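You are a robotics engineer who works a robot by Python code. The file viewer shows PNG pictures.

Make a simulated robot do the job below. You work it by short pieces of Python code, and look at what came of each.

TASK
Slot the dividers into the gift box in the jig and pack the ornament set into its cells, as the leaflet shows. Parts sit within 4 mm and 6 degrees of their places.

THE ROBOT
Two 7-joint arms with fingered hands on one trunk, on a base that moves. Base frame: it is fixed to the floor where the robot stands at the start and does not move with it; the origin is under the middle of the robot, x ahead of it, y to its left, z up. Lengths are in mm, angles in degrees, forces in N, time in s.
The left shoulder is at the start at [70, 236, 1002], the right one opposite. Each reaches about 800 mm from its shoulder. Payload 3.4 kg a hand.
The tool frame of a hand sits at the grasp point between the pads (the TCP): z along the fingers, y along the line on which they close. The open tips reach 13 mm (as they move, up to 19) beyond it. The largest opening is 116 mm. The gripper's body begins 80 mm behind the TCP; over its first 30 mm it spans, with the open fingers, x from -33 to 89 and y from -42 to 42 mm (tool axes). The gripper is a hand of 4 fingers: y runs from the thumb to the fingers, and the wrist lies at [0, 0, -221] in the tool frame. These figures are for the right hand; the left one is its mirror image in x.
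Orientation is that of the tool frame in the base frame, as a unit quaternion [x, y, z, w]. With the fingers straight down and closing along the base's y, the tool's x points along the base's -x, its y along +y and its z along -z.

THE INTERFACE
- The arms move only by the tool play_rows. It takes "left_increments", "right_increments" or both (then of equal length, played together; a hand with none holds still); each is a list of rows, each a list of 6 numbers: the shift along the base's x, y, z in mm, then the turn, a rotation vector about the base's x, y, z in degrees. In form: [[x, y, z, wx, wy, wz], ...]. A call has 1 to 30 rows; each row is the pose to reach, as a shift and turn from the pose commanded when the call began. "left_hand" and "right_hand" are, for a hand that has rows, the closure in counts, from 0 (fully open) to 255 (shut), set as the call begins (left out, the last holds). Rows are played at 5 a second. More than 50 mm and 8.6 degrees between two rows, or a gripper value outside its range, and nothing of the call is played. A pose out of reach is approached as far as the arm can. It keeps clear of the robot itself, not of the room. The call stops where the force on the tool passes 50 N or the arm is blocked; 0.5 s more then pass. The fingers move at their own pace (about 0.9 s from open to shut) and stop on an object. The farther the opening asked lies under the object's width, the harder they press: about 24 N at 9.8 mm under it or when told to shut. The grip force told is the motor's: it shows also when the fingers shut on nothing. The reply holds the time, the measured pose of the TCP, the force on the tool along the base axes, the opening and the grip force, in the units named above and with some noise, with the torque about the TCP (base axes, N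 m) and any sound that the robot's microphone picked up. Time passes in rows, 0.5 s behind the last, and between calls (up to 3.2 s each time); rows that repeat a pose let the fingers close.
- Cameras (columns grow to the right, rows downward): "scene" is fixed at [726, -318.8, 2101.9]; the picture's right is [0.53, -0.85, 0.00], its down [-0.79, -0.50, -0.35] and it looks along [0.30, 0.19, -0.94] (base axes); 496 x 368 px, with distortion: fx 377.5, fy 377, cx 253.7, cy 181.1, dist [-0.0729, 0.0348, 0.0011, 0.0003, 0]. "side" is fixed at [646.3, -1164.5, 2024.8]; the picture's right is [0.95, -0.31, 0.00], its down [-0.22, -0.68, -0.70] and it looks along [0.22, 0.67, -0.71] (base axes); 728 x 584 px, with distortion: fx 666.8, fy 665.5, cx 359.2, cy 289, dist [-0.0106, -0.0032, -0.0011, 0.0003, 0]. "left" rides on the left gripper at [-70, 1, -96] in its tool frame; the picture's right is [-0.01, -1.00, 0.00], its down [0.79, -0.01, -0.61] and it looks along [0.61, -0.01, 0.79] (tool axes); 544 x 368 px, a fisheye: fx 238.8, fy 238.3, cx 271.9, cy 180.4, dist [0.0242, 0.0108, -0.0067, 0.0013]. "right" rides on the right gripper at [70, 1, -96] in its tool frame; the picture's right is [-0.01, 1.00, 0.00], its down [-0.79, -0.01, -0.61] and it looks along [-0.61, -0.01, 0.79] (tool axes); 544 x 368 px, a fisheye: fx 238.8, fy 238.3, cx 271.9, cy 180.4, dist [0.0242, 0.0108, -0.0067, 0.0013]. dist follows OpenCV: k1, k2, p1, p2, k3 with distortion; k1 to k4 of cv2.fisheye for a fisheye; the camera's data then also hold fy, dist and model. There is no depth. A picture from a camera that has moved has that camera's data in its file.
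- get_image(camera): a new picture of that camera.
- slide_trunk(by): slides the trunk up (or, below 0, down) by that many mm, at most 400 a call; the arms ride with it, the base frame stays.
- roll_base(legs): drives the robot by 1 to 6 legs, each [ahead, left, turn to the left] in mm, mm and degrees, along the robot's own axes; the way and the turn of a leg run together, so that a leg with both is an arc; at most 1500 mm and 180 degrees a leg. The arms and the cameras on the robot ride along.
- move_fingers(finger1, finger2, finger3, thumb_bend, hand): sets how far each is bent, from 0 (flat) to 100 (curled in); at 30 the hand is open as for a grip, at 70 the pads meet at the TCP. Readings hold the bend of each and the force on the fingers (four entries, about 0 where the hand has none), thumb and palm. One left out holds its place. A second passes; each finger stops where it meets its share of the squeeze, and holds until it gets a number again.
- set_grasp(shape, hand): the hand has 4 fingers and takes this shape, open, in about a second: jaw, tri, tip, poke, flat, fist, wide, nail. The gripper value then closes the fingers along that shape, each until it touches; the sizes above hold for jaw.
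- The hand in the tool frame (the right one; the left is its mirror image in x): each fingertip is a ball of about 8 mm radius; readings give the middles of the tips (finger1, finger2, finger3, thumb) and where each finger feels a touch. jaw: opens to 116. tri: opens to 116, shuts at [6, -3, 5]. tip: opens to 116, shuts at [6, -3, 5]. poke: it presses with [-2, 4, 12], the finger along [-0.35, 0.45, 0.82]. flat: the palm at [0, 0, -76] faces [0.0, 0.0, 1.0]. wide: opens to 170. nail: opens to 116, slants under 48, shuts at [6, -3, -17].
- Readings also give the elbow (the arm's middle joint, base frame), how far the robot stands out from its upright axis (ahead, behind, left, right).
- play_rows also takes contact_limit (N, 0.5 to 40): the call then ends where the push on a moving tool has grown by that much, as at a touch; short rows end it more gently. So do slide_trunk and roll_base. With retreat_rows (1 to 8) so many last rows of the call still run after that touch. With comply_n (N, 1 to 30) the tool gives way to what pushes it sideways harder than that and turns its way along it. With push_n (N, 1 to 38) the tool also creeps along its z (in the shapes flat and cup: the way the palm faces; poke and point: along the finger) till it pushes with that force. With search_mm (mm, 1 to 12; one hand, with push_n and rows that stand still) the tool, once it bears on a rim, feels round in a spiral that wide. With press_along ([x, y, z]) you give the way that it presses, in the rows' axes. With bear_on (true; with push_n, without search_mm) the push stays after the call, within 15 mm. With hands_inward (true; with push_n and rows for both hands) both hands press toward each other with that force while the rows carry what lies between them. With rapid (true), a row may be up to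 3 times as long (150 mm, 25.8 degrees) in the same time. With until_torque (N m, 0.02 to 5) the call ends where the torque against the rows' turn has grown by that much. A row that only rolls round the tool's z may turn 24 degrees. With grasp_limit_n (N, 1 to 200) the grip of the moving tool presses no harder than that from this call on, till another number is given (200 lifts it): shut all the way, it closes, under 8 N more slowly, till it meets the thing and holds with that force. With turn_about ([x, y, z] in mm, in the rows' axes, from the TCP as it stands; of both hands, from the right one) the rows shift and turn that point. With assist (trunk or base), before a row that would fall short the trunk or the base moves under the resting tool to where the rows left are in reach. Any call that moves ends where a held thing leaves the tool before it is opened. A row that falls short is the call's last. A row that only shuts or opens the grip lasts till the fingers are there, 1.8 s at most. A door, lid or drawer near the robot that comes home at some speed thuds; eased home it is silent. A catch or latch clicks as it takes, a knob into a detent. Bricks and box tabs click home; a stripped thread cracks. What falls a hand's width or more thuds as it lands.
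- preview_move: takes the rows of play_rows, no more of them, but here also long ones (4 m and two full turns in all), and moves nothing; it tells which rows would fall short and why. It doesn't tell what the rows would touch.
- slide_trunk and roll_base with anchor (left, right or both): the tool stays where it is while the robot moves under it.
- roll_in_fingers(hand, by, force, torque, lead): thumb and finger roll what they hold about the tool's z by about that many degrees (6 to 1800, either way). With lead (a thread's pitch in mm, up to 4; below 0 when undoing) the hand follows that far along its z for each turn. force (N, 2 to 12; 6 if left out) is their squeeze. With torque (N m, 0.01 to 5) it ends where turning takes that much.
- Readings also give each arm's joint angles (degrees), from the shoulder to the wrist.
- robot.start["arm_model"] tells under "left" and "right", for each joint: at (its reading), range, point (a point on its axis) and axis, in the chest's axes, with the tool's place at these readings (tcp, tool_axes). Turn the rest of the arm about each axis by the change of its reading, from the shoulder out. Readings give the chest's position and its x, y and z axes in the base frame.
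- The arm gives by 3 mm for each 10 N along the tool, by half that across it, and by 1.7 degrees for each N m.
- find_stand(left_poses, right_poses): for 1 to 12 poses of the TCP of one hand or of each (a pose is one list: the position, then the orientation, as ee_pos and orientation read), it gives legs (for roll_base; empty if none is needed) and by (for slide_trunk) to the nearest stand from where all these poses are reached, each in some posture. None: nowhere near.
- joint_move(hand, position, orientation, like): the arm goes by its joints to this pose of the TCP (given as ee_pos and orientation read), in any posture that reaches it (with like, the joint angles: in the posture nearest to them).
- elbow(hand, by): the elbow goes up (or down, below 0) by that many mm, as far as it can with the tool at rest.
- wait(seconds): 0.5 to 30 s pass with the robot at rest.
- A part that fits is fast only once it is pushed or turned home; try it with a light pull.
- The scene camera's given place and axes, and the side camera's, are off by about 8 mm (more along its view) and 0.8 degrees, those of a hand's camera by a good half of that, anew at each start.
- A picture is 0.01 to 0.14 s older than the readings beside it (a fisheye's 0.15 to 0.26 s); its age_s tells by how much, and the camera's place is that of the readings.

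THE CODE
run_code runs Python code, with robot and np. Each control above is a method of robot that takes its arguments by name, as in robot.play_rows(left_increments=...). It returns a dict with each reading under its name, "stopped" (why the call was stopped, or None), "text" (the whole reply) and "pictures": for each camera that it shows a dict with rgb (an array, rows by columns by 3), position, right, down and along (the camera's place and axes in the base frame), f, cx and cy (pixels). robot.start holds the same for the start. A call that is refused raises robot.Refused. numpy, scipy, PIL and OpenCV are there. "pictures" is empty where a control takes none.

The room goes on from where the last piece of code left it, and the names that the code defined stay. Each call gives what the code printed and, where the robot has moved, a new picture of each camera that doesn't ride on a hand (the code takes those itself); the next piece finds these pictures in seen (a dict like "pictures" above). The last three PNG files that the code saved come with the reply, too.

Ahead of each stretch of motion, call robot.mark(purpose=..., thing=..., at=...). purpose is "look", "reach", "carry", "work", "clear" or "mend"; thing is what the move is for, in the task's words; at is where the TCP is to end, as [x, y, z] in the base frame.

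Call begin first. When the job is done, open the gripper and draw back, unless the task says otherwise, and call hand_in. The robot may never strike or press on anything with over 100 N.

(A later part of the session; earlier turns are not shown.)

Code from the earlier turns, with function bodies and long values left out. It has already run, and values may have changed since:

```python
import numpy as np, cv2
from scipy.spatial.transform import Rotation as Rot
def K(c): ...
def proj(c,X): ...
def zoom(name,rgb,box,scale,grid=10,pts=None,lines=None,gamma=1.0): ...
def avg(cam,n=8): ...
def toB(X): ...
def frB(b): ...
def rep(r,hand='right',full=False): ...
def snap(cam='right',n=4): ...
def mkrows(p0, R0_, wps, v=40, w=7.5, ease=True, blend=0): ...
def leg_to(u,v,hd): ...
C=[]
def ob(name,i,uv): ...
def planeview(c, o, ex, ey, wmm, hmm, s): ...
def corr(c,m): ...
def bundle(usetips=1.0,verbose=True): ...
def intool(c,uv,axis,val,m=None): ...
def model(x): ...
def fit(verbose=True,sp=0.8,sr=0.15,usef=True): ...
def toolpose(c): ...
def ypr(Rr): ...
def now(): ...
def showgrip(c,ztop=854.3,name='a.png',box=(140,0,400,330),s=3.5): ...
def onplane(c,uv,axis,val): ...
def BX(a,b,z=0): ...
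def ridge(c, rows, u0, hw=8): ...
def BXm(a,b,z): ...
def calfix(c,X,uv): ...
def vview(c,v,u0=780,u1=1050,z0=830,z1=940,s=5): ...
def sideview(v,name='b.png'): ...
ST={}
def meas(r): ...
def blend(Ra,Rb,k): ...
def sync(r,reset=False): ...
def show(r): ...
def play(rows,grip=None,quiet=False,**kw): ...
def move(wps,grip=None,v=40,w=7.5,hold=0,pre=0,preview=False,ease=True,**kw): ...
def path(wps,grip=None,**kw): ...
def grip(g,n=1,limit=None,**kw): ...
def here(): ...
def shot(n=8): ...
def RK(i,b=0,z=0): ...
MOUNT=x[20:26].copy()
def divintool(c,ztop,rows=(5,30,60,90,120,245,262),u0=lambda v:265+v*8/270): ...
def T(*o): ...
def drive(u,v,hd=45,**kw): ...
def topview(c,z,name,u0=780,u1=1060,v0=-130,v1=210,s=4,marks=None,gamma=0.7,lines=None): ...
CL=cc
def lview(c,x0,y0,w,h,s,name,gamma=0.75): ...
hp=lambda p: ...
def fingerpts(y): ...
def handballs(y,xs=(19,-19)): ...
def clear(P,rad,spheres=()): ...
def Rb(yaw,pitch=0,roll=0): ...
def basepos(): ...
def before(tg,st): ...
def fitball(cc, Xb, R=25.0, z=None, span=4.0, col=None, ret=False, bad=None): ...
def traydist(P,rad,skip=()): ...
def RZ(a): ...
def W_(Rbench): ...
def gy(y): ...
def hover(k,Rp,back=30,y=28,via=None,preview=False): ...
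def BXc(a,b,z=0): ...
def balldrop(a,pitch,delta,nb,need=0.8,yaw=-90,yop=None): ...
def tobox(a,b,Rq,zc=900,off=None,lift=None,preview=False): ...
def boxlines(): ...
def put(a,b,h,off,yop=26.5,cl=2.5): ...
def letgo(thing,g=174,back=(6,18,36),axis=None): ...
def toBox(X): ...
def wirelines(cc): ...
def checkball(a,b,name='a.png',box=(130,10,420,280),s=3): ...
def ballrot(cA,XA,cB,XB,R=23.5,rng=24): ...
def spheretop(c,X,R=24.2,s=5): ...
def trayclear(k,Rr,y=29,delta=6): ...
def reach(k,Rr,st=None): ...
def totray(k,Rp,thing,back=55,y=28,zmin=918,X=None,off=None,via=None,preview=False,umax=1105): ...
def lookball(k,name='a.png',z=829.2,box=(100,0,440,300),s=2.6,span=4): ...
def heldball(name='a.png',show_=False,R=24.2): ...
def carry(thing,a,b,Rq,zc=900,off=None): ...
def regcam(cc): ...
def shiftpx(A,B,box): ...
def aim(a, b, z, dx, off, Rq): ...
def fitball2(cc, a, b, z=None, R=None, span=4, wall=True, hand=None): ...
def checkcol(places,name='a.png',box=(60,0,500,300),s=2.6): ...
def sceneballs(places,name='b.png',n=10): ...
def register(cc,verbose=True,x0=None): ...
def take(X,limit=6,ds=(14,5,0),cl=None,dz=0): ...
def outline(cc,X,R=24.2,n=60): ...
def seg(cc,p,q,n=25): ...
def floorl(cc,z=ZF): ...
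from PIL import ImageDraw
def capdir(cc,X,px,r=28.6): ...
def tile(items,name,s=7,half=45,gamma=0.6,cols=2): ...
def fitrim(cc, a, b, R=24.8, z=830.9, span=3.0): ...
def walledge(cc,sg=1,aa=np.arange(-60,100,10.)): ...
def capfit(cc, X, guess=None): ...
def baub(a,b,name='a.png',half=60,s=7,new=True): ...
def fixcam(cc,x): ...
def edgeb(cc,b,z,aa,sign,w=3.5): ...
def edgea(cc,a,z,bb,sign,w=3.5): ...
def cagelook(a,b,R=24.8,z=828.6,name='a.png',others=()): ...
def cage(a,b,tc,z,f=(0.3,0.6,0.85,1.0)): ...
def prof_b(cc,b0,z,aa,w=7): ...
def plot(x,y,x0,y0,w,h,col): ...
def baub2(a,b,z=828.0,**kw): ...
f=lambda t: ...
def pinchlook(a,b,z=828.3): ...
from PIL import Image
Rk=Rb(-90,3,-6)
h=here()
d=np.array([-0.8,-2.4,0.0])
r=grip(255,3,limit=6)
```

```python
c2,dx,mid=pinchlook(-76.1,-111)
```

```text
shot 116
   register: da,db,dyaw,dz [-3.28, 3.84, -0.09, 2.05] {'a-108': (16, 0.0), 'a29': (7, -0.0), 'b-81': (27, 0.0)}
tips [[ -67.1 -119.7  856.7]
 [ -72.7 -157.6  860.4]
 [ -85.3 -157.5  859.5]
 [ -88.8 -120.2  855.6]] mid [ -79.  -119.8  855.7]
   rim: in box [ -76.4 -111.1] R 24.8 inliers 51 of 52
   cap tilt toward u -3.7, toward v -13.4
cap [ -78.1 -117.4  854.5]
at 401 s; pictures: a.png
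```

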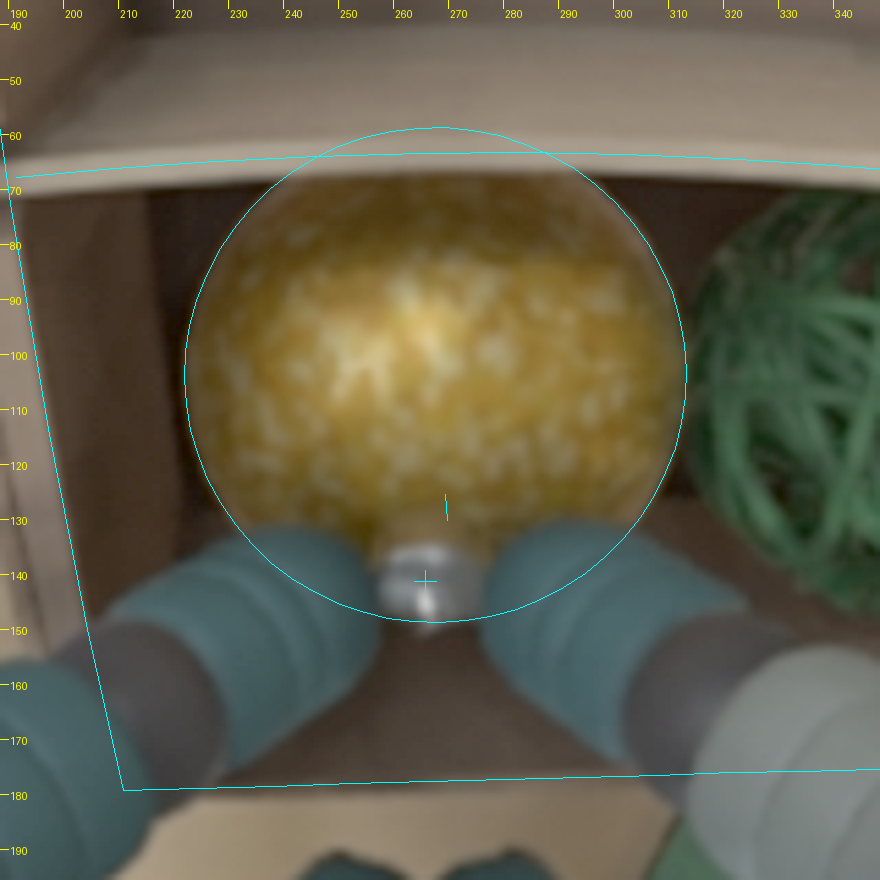

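```python
h=here(); Xb=toB(ST['p'])*0+BXc(-76.4,-111.1,828.3)+[dx[0],dx[1],dx[3]]+toB(ST['cp']-ST['p'])
offb=Rk.inv().apply(Xb-h); print('ball in tool',offb)
n0=np.array([np.sin(np.radians(-4.0)),np.sin(np.radians(-13.8)),0]); n0[2]=np.sqrt(1-n0@n0)
ax=np.cross(n0,[0,0,1]); Rfix=Rot.from_rotvec(ax/np.linalg.norm(ax)*np.arcsin(np.linalg.norm(ax)))
Rk2=Rfix*Rk; print(ypr(W_(Rk2)))
def kp(k,lift):
    Rr=blend(Rk,Rk2,k); X=Xb+np.array([-4.5,-0.2,0])*k+[0,0,lift]; return (X-Rr.apply(offb),W_(Rr))
rows=[kp(k,2.4) for k in (0.12,0.35,0.62,0.86,1.0)]
rr=[[float(x) for x in list(frB(b)-ST['cp'])+list(np.degrees((Rw*ST['cR'].inv()).as_rotvec()))] for b,Rw in rows]
print(robot.preview_move(right_increments=rr)['text'])
r=path([kp(0,1.0),kp(0,2.4)]); print(r.get('right_touch'))
```

```text
ball in tool [30.5  1.1 30.8]
[-89.1, -0.93, -19.8]
every row is in reach
right fingertips at the last pose, as now bent (base frame): [[838.0, 127.0, 862.0], [841.0, 91.0, 875.0], [829.0, 88.0, 875.0], [816.0, 122.0, 862.0]]
t 401.5 stop None | est [835.1 -94.1 866.3] [-90.03, 3.09, -5.97] meas [835.5 -94.2 866.3] F [ 0.3  0.2 -0.5] M [-0.01, 0.01, 0.01] gap 3.7 grip 6.0 ff [3.9, 0.1, 0.0, 0.0, 3.9, 0.0]
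   tips [[18.9, 11.9, 4.0], [-18.4, 4.9, 5.3], [-19.2, -6.0, 4.7], [19.6, -9.1, 4.0]] q [34.5, 92.3, -50.0, 143.5, 76.1, -85.6, 97.6] chest 1148.0 base [410.8 -67.9] 44.3
[[19.7, 7.7, 5.2], None, None, [18.8, -4.0, 7.1]]
at 402 s; pictures: scene, side
```

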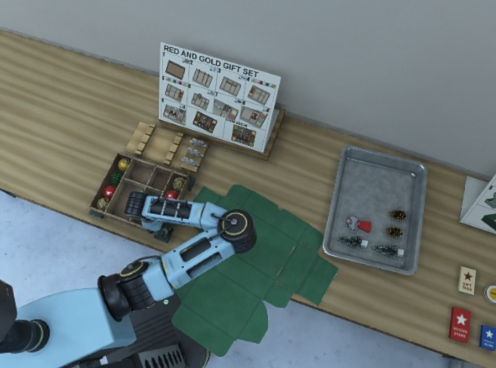

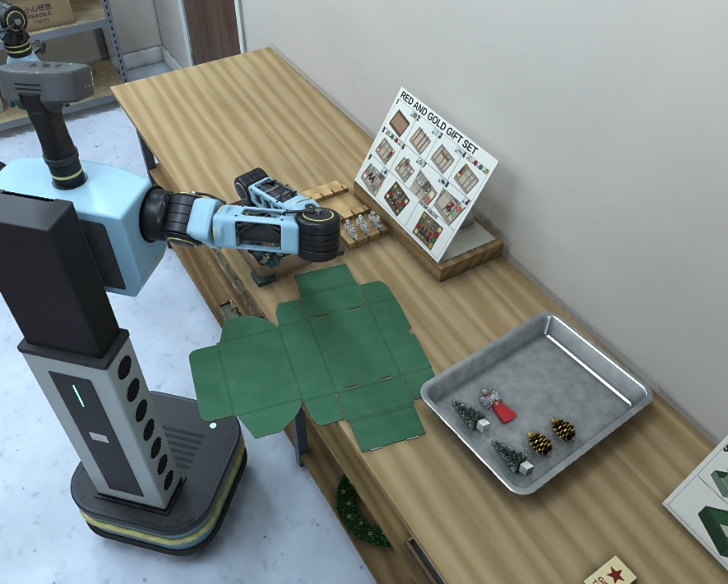

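```python
c2,dx2,mid=pinchlook(-76.1,-111,z=829.8)
a=np.hstack([C[-2]['rgb'][40:200,190:350],C[-1]['rgb'][40:200,190:350]])
Image.fromarray(a).resize((1280,640),Image.BICUBIC).point(lambda v:255*(v/255)**0.6).save('b.png')
```

```text
shot 117
   register: da,db,dyaw,dz [-3.64, 3.48, 0.09, 2.74] {'a-108': (19, -0.0), 'a29': (7, -0.0), 'b-81': (26, -0.0)}
tips [[ -65.8 -119.7  858.3]
 [ -72.7 -156.9  860.5]
 [ -83.6 -157.7  860.6]
 [ -86.7 -119.1  857.1]] mid [ -77.6 -119.7  857.1]
   rim: in box [ -75.2 -110.9] R 24.8 inliers 54 of 54
   cap tilt toward u -4.1, toward v -11.9
cap [ -77.1 -116.5  856.1]
at 402 s; pictures: a.png, b.png
```

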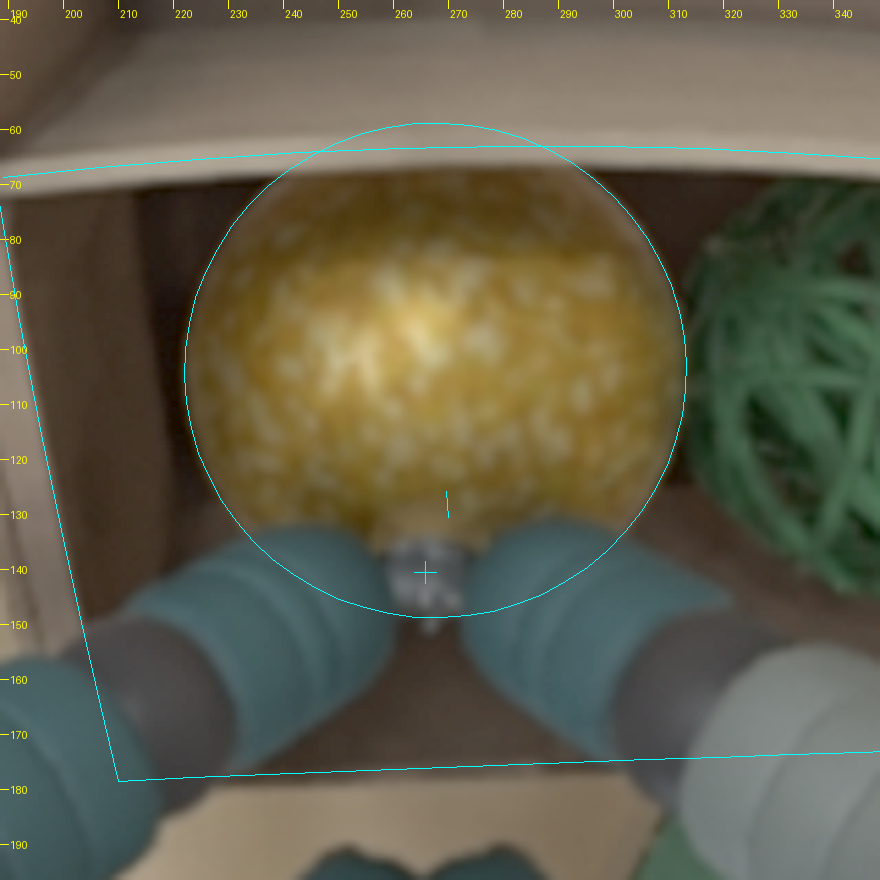

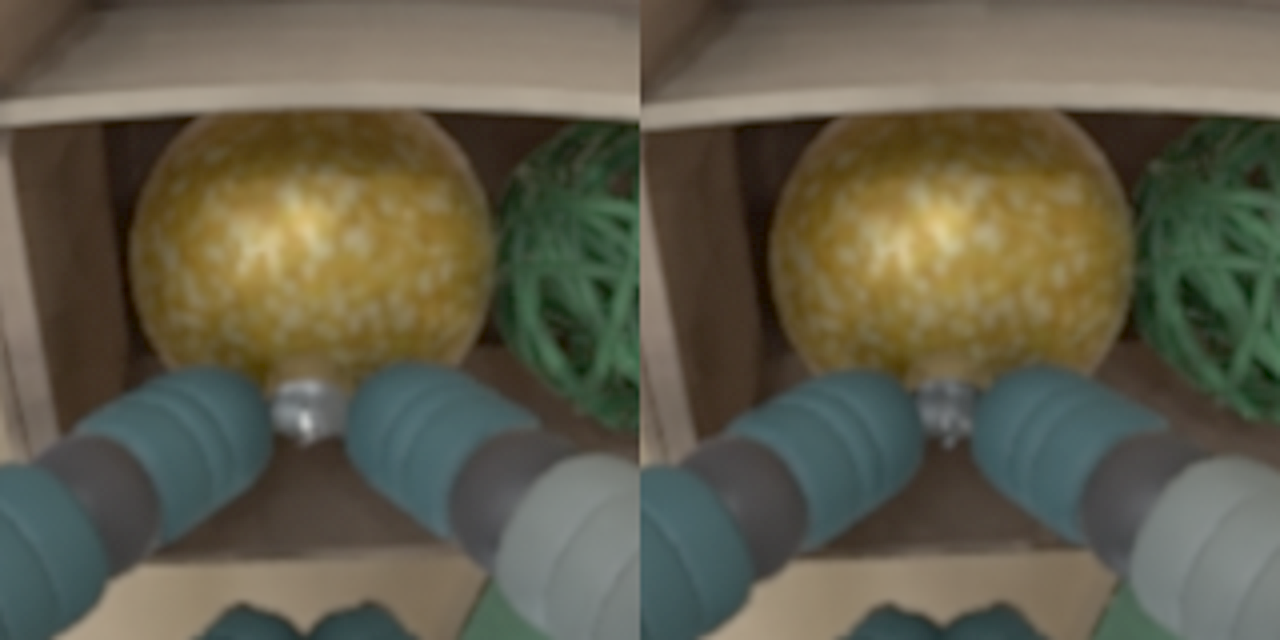

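```python
n0=np.array([np.sin(np.radians(-4.0)),np.sin(np.radians(-13.0)),0]); n0[2]=np.sqrt(1-n0@n0)
ax=np.cross(n0,[0,0,1]); Rfix=Rot.from_rotvec(ax/np.linalg.norm(ax)*np.arcsin(np.linalg.norm(ax)))
Rk2=Rfix*Rk
def kp(k,lift):
    Rr=blend(Rk,Rk2,k); X=Xb+np.array([-5.5,-0.4,0])*k+[0,0,lift]; return (X-Rr.apply(offb),W_(Rr))
r=path([kp(k,2.4+min(k*3,1)*1.0) for k in (0.1,0.3,0.55,0.78,0.93,1.0)]); print(r.get('right_touch'))
```

```text
t 403.1 stop None | est [832.5 -86.5 872.2] [-89.2, -0.68, -19.09] meas [833.  -86.7 872. ] F [-0.2 -0.5 -0.2] M [-0.0, -0.02, -0.02] gap 3.7 grip 5.6 ff [3.9, 0.0, 0.1, 0.0, 3.7, 0.0]
   tips [[18.9, 11.9, 4.0], [-18.4, 4.9, 5.3], [-19.2, -6.0, 4.7], [19.6, -9.1, 4.0]] q [38.6, 73.5, -50.1, 134.1, 77.7, -110.3, 100.1] chest 1148.0 base [410.8 -67.9] 44.3
[[20.2, 5.7, 5.1], None, None, [18.9, -4.2, 6.3]]
at 403 s; pictures: scene, side
```

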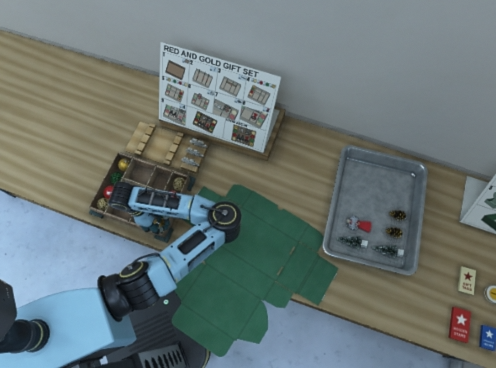

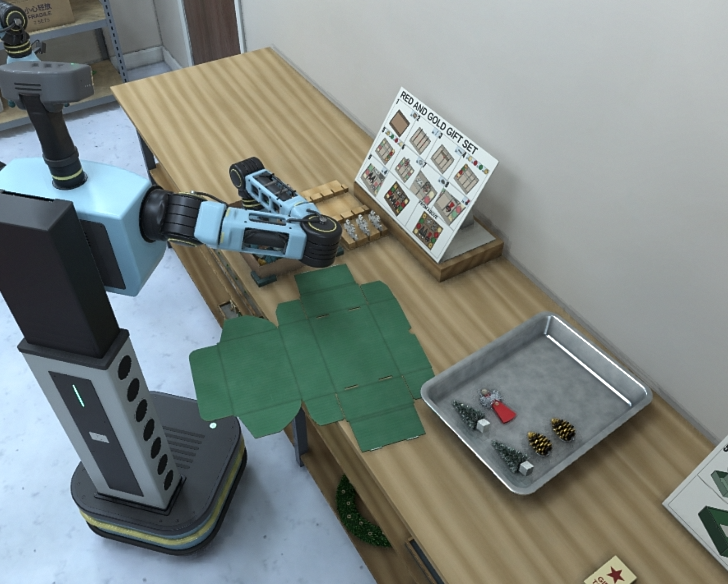

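```python
c2,dx2,mid=pinchlook(-81,-111,z=830)
a=np.hstack([C[-2]['rgb'][40:200,190:350],C[-1]['rgb'][40:200,190:350]])
Image.fromarray(a).resize((1280,640),Image.BICUBIC).point(lambda v:255*(v/255)**0.6).save('b.png')
```

```text
shot 118
   register: da,db,dyaw,dz [-2.62, 4.15, 0.02, 1.62] {'a-108': (18, -0.0), 'a29': (5, -0.0), 'b-81': (20, -0.0)}
tips [[ -69.9 -114.5  860.4]
 [ -76.4 -150.2  871.5]
 [ -87.3 -150.9  872.5]
 [ -90.9 -114.   860.5]] mid [ -81.8 -114.7  860.1]
   rim: in box [ -81.1 -113.6] R 25.1 inliers 43 of 42
   cap tilt toward u -0.7, toward v 0.6
cap [ -81.4 -113.4  857. ]
at 403 s; pictures: a.png, b.png
```

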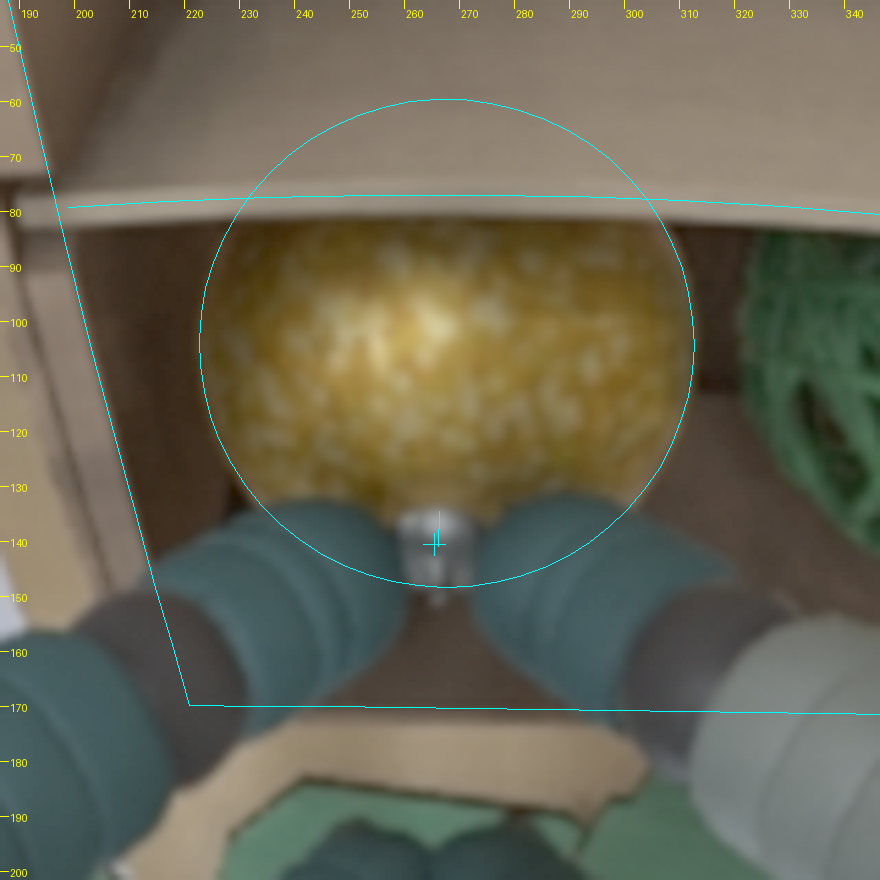

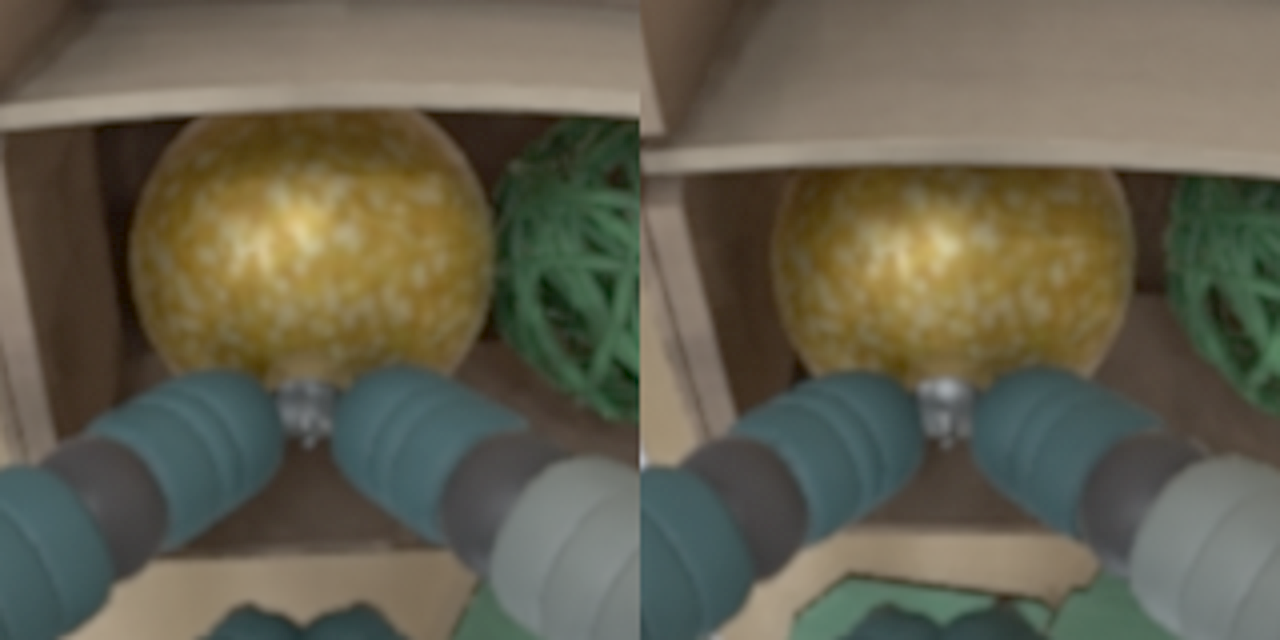

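```python
h=here(); d=np.array([0.1,1.8,-2.7])
r=path([(h+d*np.array([1,0.8,0.3]),W_(Rk2)),(h+d*np.array([1,1,0.7]),W_(Rk2)),(h+d,W_(Rk2))]); print(r.get('right_touch'))
```

```text
t 403.9 stop None | est [831.8 -84.9 870.7] [-89.28, -0.68, -19.1] meas [831.7 -85.1 871.2] F [-0.9 -0.3  0. ] M [-0.04, -0.0, -0.01] gap 3.7 grip 6.5 ff [3.8, 0.0, 0.0, 0.0, 3.7, 0.0]
   tips [[18.9, 11.9, 4.0], [-18.4, 4.9, 5.3], [-19.2, -6.0, 4.7], [19.6, -9.1, 4.0]] q [38.6, 72.9, -50.3, 133.8, 77.2, -110.4, 100.2] chest 1148.0 base [410.8 -67.9] 44.3
[[20.3, 6.3, 4.6], None, None, [19.4, -4.4, 5.6]]
at 404 s; pictures: scene, side
```

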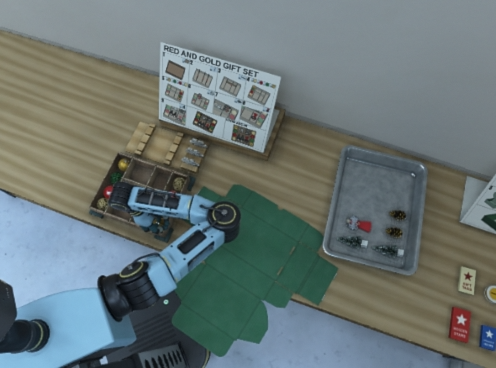

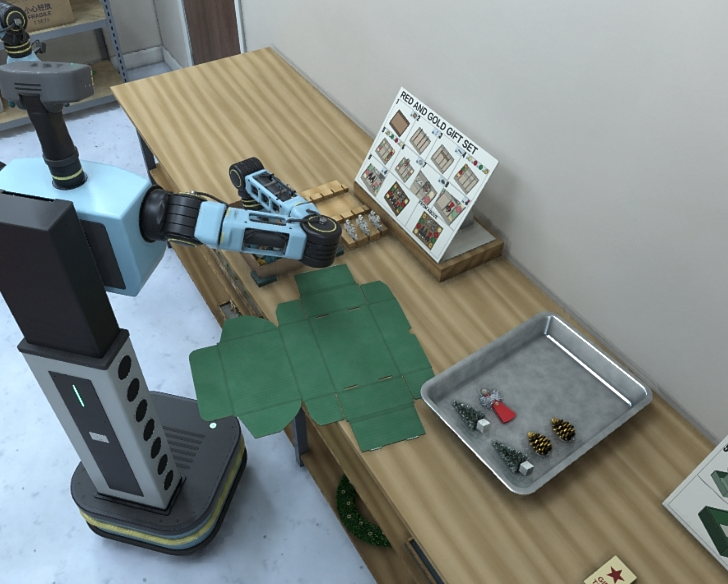

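```python
c2,dx2,mid=pinchlook(-81,-111,z=828.5)
```

```text
shot 119
   register: da,db,dyaw,dz [-3.72, 4.35, -0.02, 1.26] {'a-108': (18, 0.0), 'a29': (6, -0.1), 'a108': (1, 0.6), 'b-81': (18, 0.0)}
tips [[ -69.5 -113.1  859.3]
 [ -76.  -148.8  870.4]
 [ -86.9 -149.5  871.4]
 [ -90.5 -112.6  859.4]] mid [ -81.4 -113.3  859. ]
   rim: in box [ -80.7 -112.5] R 25.2 inliers 39 of 38
   cap tilt toward u -0.5, toward v -0.5
cap [ -81.  -112.7  855.5]
at 404 s; pictures: a.png
```

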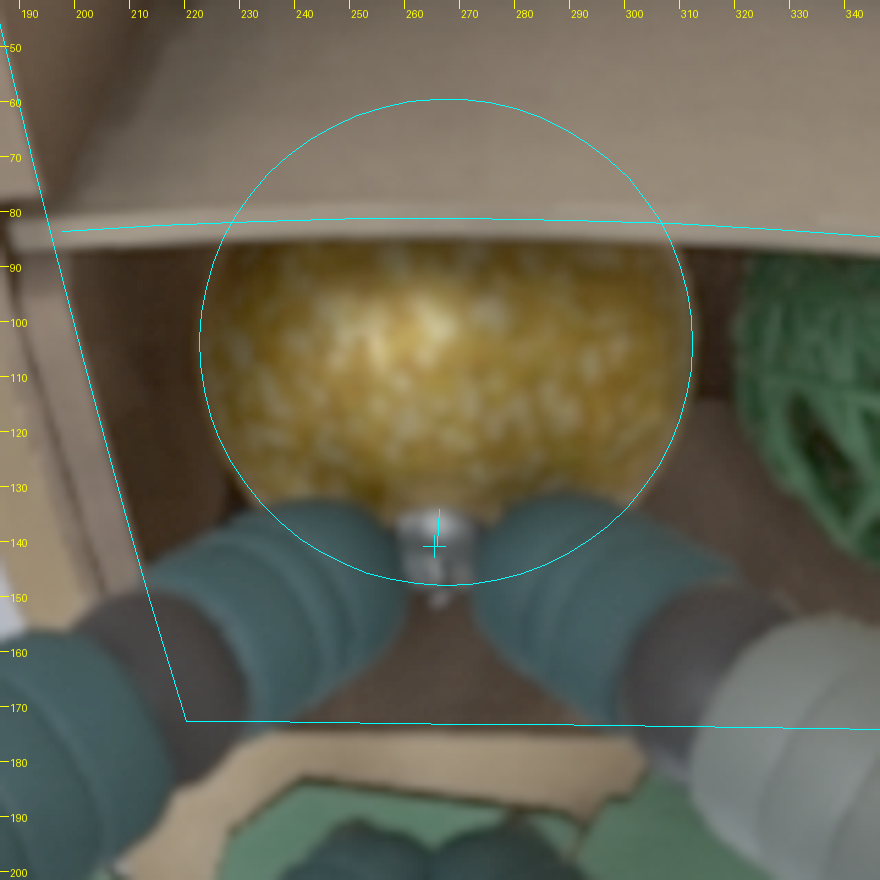

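```python
h=here(); d=np.array([0,0,-1.8])
r=path([(h+d*0.6,W_(Rk2)),(h+d,W_(Rk2))]); print(r.get('right_touch'))
robot.mark(purpose='clear',thing='gold bauble',at=frB(here()+[0,0,14]).tolist())
h=here()
r=path([(h,W_(Rk2))]*3+[(h+[0,0,4],W_(Rk2)),(h+[0,0,12],W_(Rk2))],grip=gy(21))
```

```text
t 404.6 stop None | est [831.9 -84.3 869.5] [-89.15, -1.13, -18.84] meas [831.9 -84.2 869.6] F [0.7 0.3 2.8] M [0.08, -0.04, -0.02] gap 3.7 grip 5.9 ff [6.8, 0.0, 0.0, 0.0, 4.7, 0.0]
   tips [[18.9, 11.9, 4.0], [-18.4, 4.9, 5.3], [-19.2, -6.0, 4.7], [19.6, -9.1, 4.0]] q [38.4, 73.1, -50.2, 133.4, 77.6, -109.8, 99.7] chest 1148.1 base [410.8 -67.9] 44.3
[[21.3, 9.8, 9.2], None, None, [18.8, -4.1, 7.5]]
t 406.1 stop None | est [831.3 -84.6 879.9] [-89.05, -1.15, -18.84] meas [831.1 -84.6 879.6] F [ 0.5 -0.1 -0.5] M [0.01, 0.02, -0.01] gap 27.8 grip 0.1 ff [0.1, 0.0, 0.0, 0.0, 0.1, 0.0]
   tips [[18.7, 22.0, 5.9], [-19.4, 20.6, 3.8], [-18.5, -21.0, 4.0], [19.1, -20.9, 4.3]] q [39.3, 73.3, -49.1, 134.0, 79.4, -111.0, 100.1] chest 1148.0 base [410.8 -67.9] 44.3
at 406 s; pictures: scene, side
```

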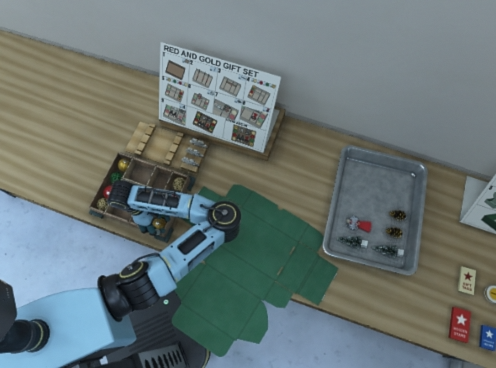

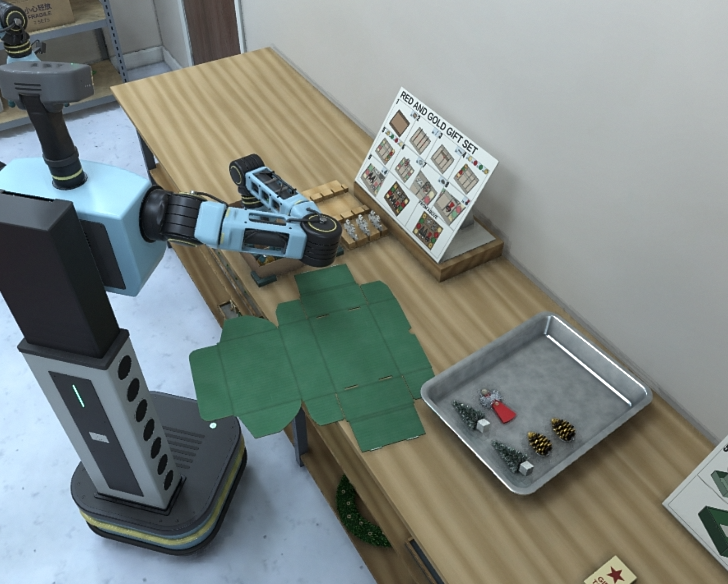

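```python
c2,dx2,mid=pinchlook(-81,-111,z=828.3)
Image.fromarray(C[-1]['rgb']).resize((1088,736),Image.LANCZOS).save('b.png')
```

```text
shot 120
   register: da,db,dyaw,dz [-3.04, 3.9, 0.01, 3.2] {'a-108': (19, -0.0), 'a29': (6, 0.0), 'b-81': (24, -0.0)}
tips [[ -60.7 -113.   864.5]
 [ -61.4 -148.4  878.8]
 [-103.  -148.   879.4]
 [-103.5 -112.5  867. ]] mid [ -82.6 -112.5  866.3]
   rim: in box [ -81.3 -110.6] R 24.8 inliers 67 of 66
   cap tilt toward u 0.4, toward v -1.2
cap [ -81.1 -111.2  855.3]
at 406 s; pictures: a.png, b.png
```

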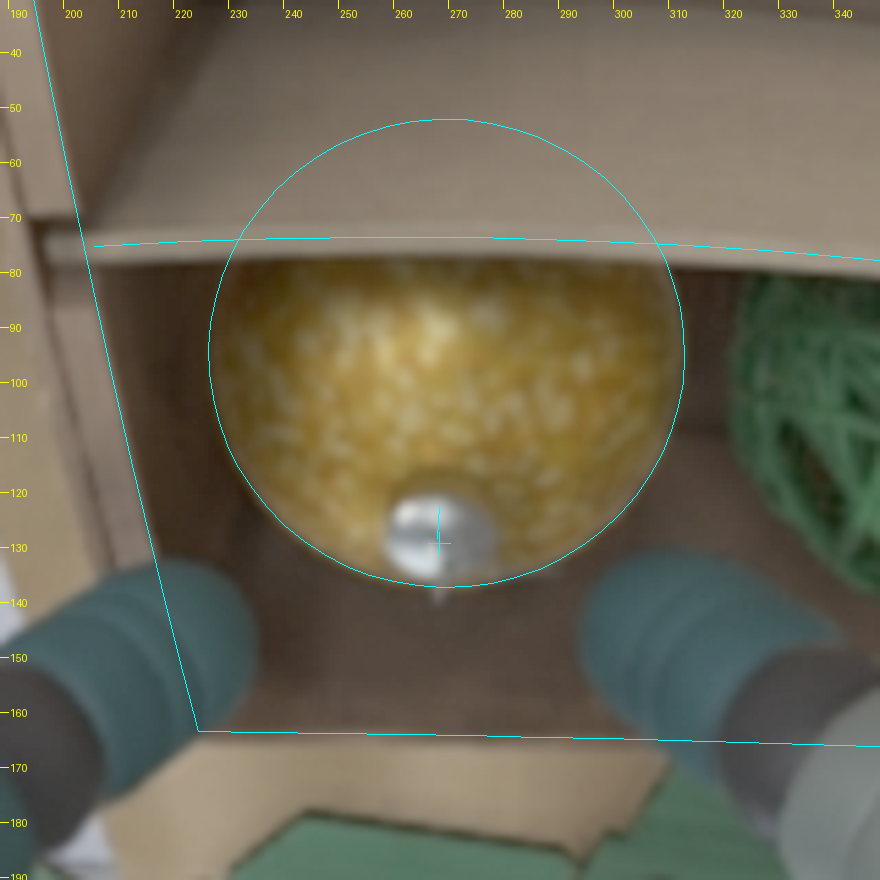

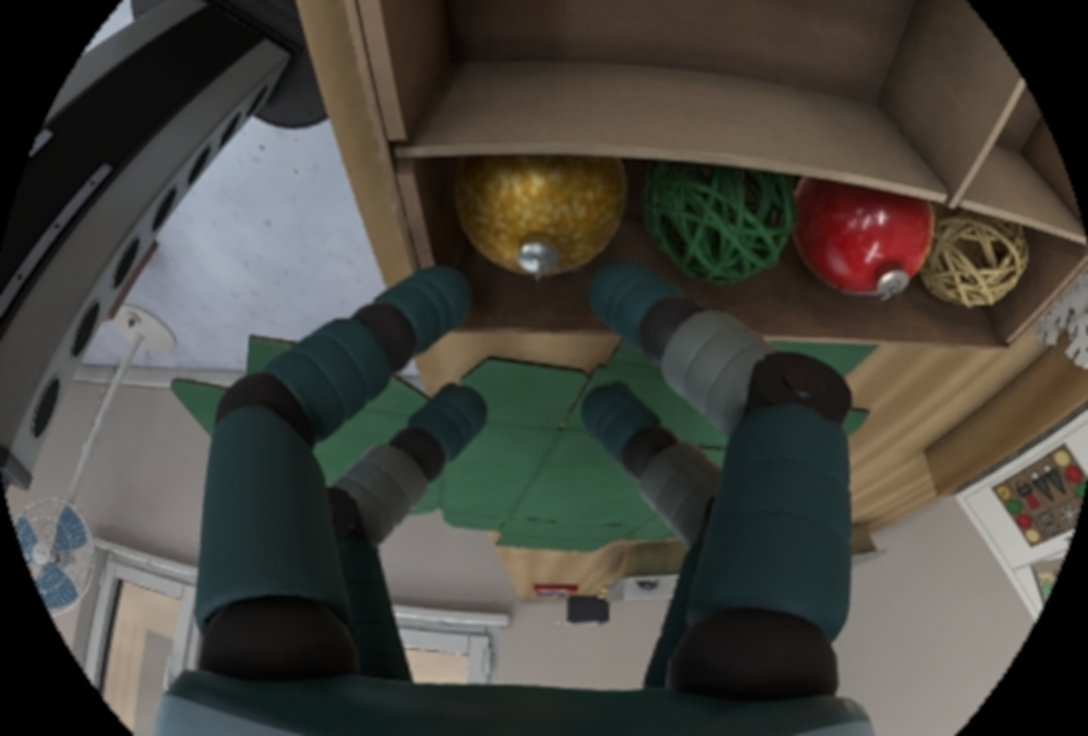

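```python
print(CL['rgb'].shape)
Image.fromarray(CL['rgb']).resize((1632,1104),Image.LANCZOS).save('a.png')
ims=[C[i]['rgb'] for i in (74,78,82,83)]
Image.fromarray(np.vstack([np.hstack(ims[:2]),np.hstack(ims[2:])])).resize((1632,1104),Image.LANCZOS).save('b.png')
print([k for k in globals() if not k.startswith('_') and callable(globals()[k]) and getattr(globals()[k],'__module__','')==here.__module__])
```

```text
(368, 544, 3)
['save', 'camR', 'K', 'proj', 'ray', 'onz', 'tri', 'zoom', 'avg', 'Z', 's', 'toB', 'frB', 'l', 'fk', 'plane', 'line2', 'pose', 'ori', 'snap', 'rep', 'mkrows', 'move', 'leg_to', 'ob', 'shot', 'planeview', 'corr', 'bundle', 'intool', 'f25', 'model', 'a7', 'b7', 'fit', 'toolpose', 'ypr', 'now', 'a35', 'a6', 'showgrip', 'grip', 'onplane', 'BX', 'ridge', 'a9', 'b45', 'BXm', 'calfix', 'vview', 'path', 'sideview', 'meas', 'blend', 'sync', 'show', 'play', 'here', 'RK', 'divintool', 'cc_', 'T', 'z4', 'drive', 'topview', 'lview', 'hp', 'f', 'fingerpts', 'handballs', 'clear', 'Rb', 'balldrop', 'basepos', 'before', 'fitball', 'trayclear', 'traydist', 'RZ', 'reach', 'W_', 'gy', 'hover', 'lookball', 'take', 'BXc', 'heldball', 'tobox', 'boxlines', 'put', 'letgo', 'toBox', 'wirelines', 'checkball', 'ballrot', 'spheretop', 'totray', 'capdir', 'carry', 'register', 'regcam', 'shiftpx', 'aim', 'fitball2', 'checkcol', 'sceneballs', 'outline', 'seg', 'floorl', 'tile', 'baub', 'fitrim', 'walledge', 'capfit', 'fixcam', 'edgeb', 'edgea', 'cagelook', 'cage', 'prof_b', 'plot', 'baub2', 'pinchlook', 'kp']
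at 406 s; pictures: a.png, b.png
```

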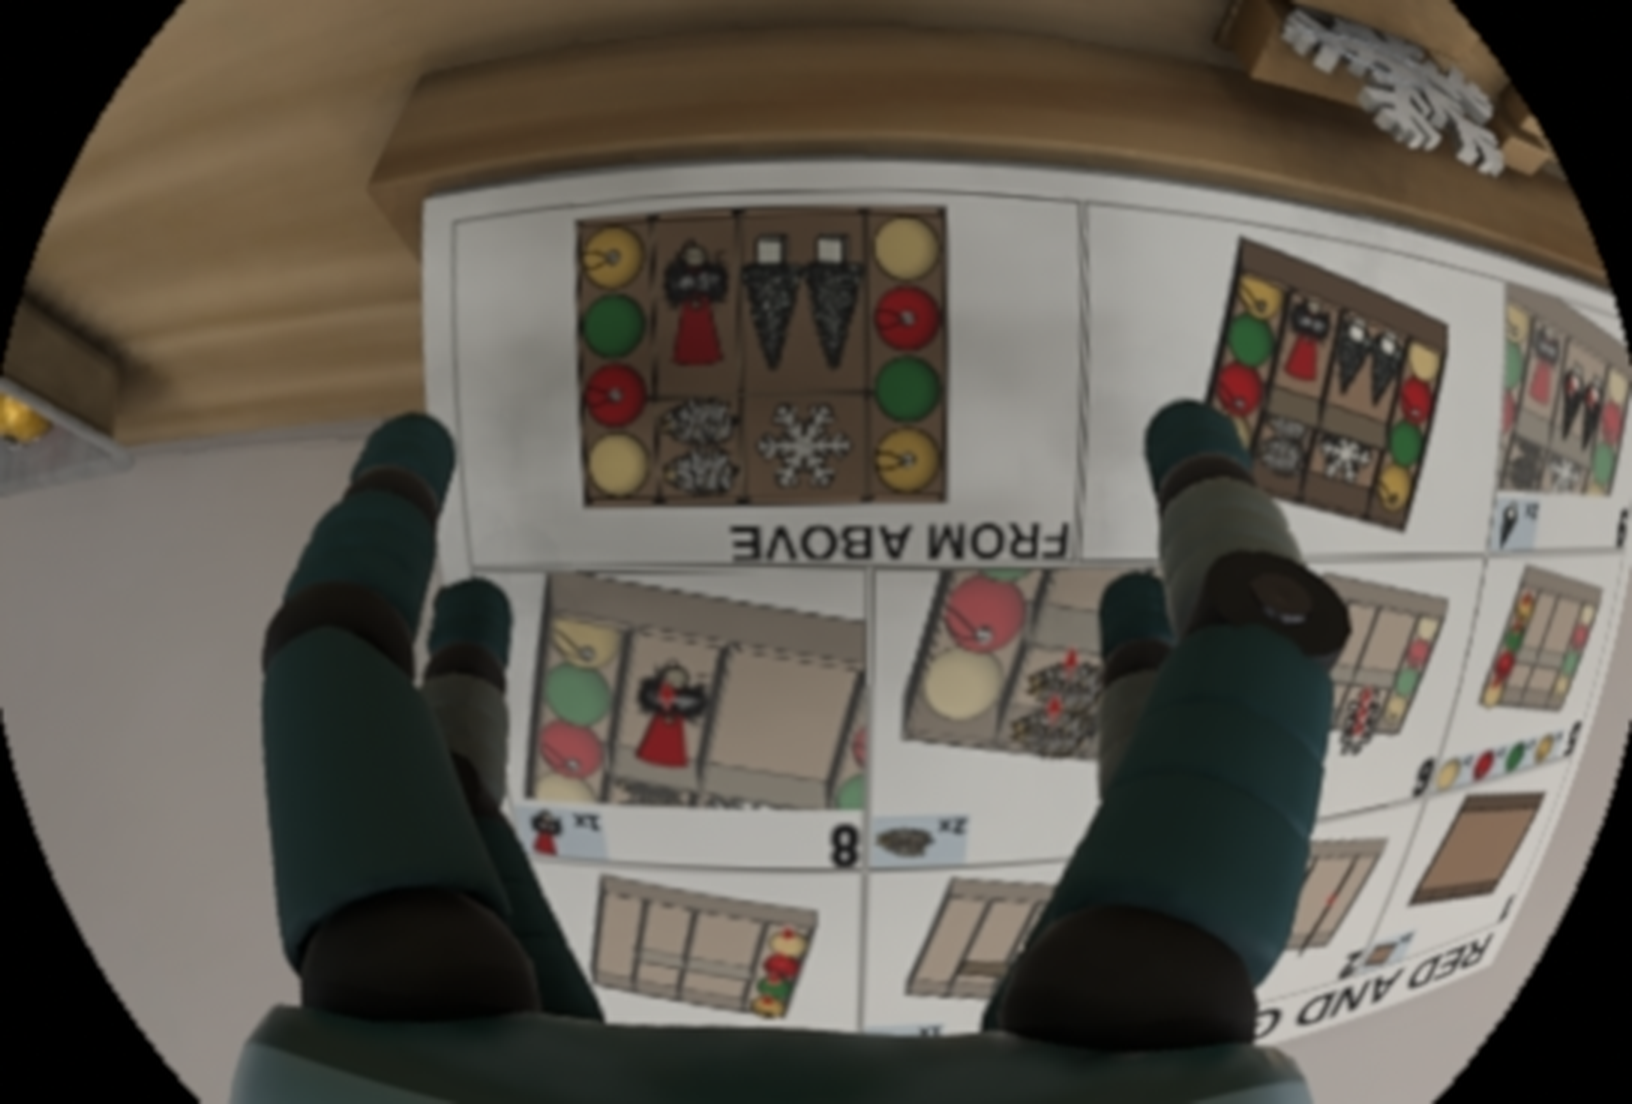

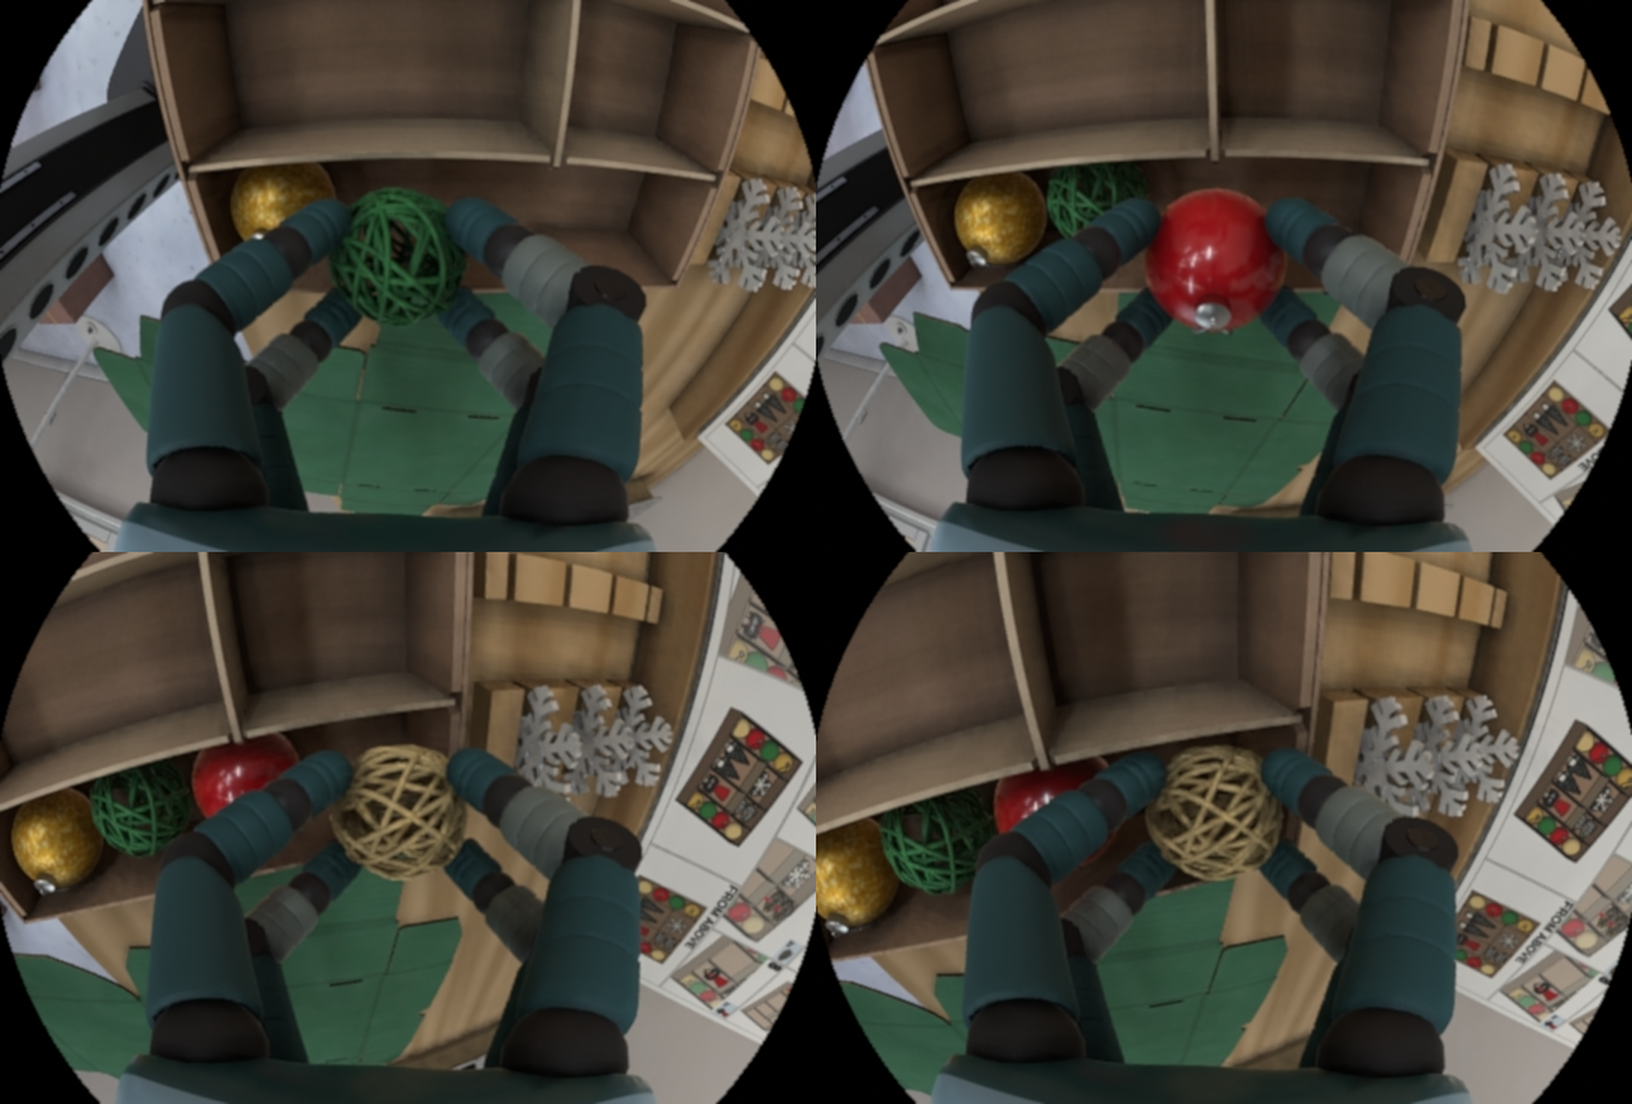

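```python
def vv(c,u,v0=-115,v1=-15,z0=800,z1=890,s=4,g=0.7):
    im=planeview(c,[u,v1,z1],[0,-1,0],[0,0,-1],v1-v0,z1-z0,s)
    im=Image.fromarray(im).point(lambda v:255*(v/255)**g); dr=ImageDraw.Draw(im)
    for v in range(int(np.ceil(v0/10))*10,int(v1),10): dr.line([((v1-v)*s,0),((v1-v)*s,8)],fill=(255,255,0)); dr.text(((v1-v)*s-8,9),str(v),fill=(255,255,0))
    for z in range(int(np.ceil(z0/10))*10,int(z1),10): dr.line([(0,(z1-z)*s),(8,(z1-z)*s)],fill=(255,255,0)); dr.text((10,(z1-z)*s-5),str(z),fill=(255,255,0))
    return np.array(im)
# which pictures see the flakes well
for i,c in enumerate(C):
    try:
        cc=corr(c,MOUNT); X=frB([[1083,-67,850]]); uv=proj(cc,X)[0]; d=X[0]-cc['position']
        if 30<uv[0]<514 and 10<uv[1]<340 and d@cc['along']>0 and np.linalg.norm(d)<260: print(i,np.round(uv),np.round(toB(cc['position'])),round(np.linalg.norm(d)))
    except Exception as e: print(i,e)
sd=avg('side',12); sc=avg('scene',12)
zoom('a.png',sd['rgb'],(300,170,420,270),10,grid=10)
zoom('b.png',sc['rgb'],(120,110,230,190),11,grid=10)
```

```text
3 [247. 283.] [1113.  153.  967.] 251
4 [245. 284.] [1114.  150.  965.] 247
5 [241. 301.] [1116.  151.  946.] 241
9 [210. 282.] [1151.  149.  964.] 254
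10 [204. 300.] [1152.  150.  943.] 246
20 [281. 310.] [1077.  169.  943.] 254
74 [503. 155.] [892.   2. 973.] 237
76 [486. 143.] [894.   3. 995.] 249
78 [459. 150.] [949.   1. 974.] 194
79 [494. 188.] [946.   3. 933.] 175
80 [444. 139.] [946.   3. 995.] 212
82 [368. 127.] [963.   3. 974.] 186
83 [388. 139.] [963.   2. 949.] 170
84 [402. 136.] [990.   2. 993.] 184
85 [414. 162.] [999.   2. 957.] 152
86 [415. 167.] [1000.    3.  954.] 150
87 [414. 162.] [1000.   -1.  956.] 150
88 [475. 161.] [942.   2. 960.] 192
89 [478. 170.] [944.   4. 952.] 186
92 [486. 122.] [ 889.  -11. 1010.] 257
93 [512. 167.] [892.   5. 958.] 231
at 406 s; pictures: a.png, b.png
```

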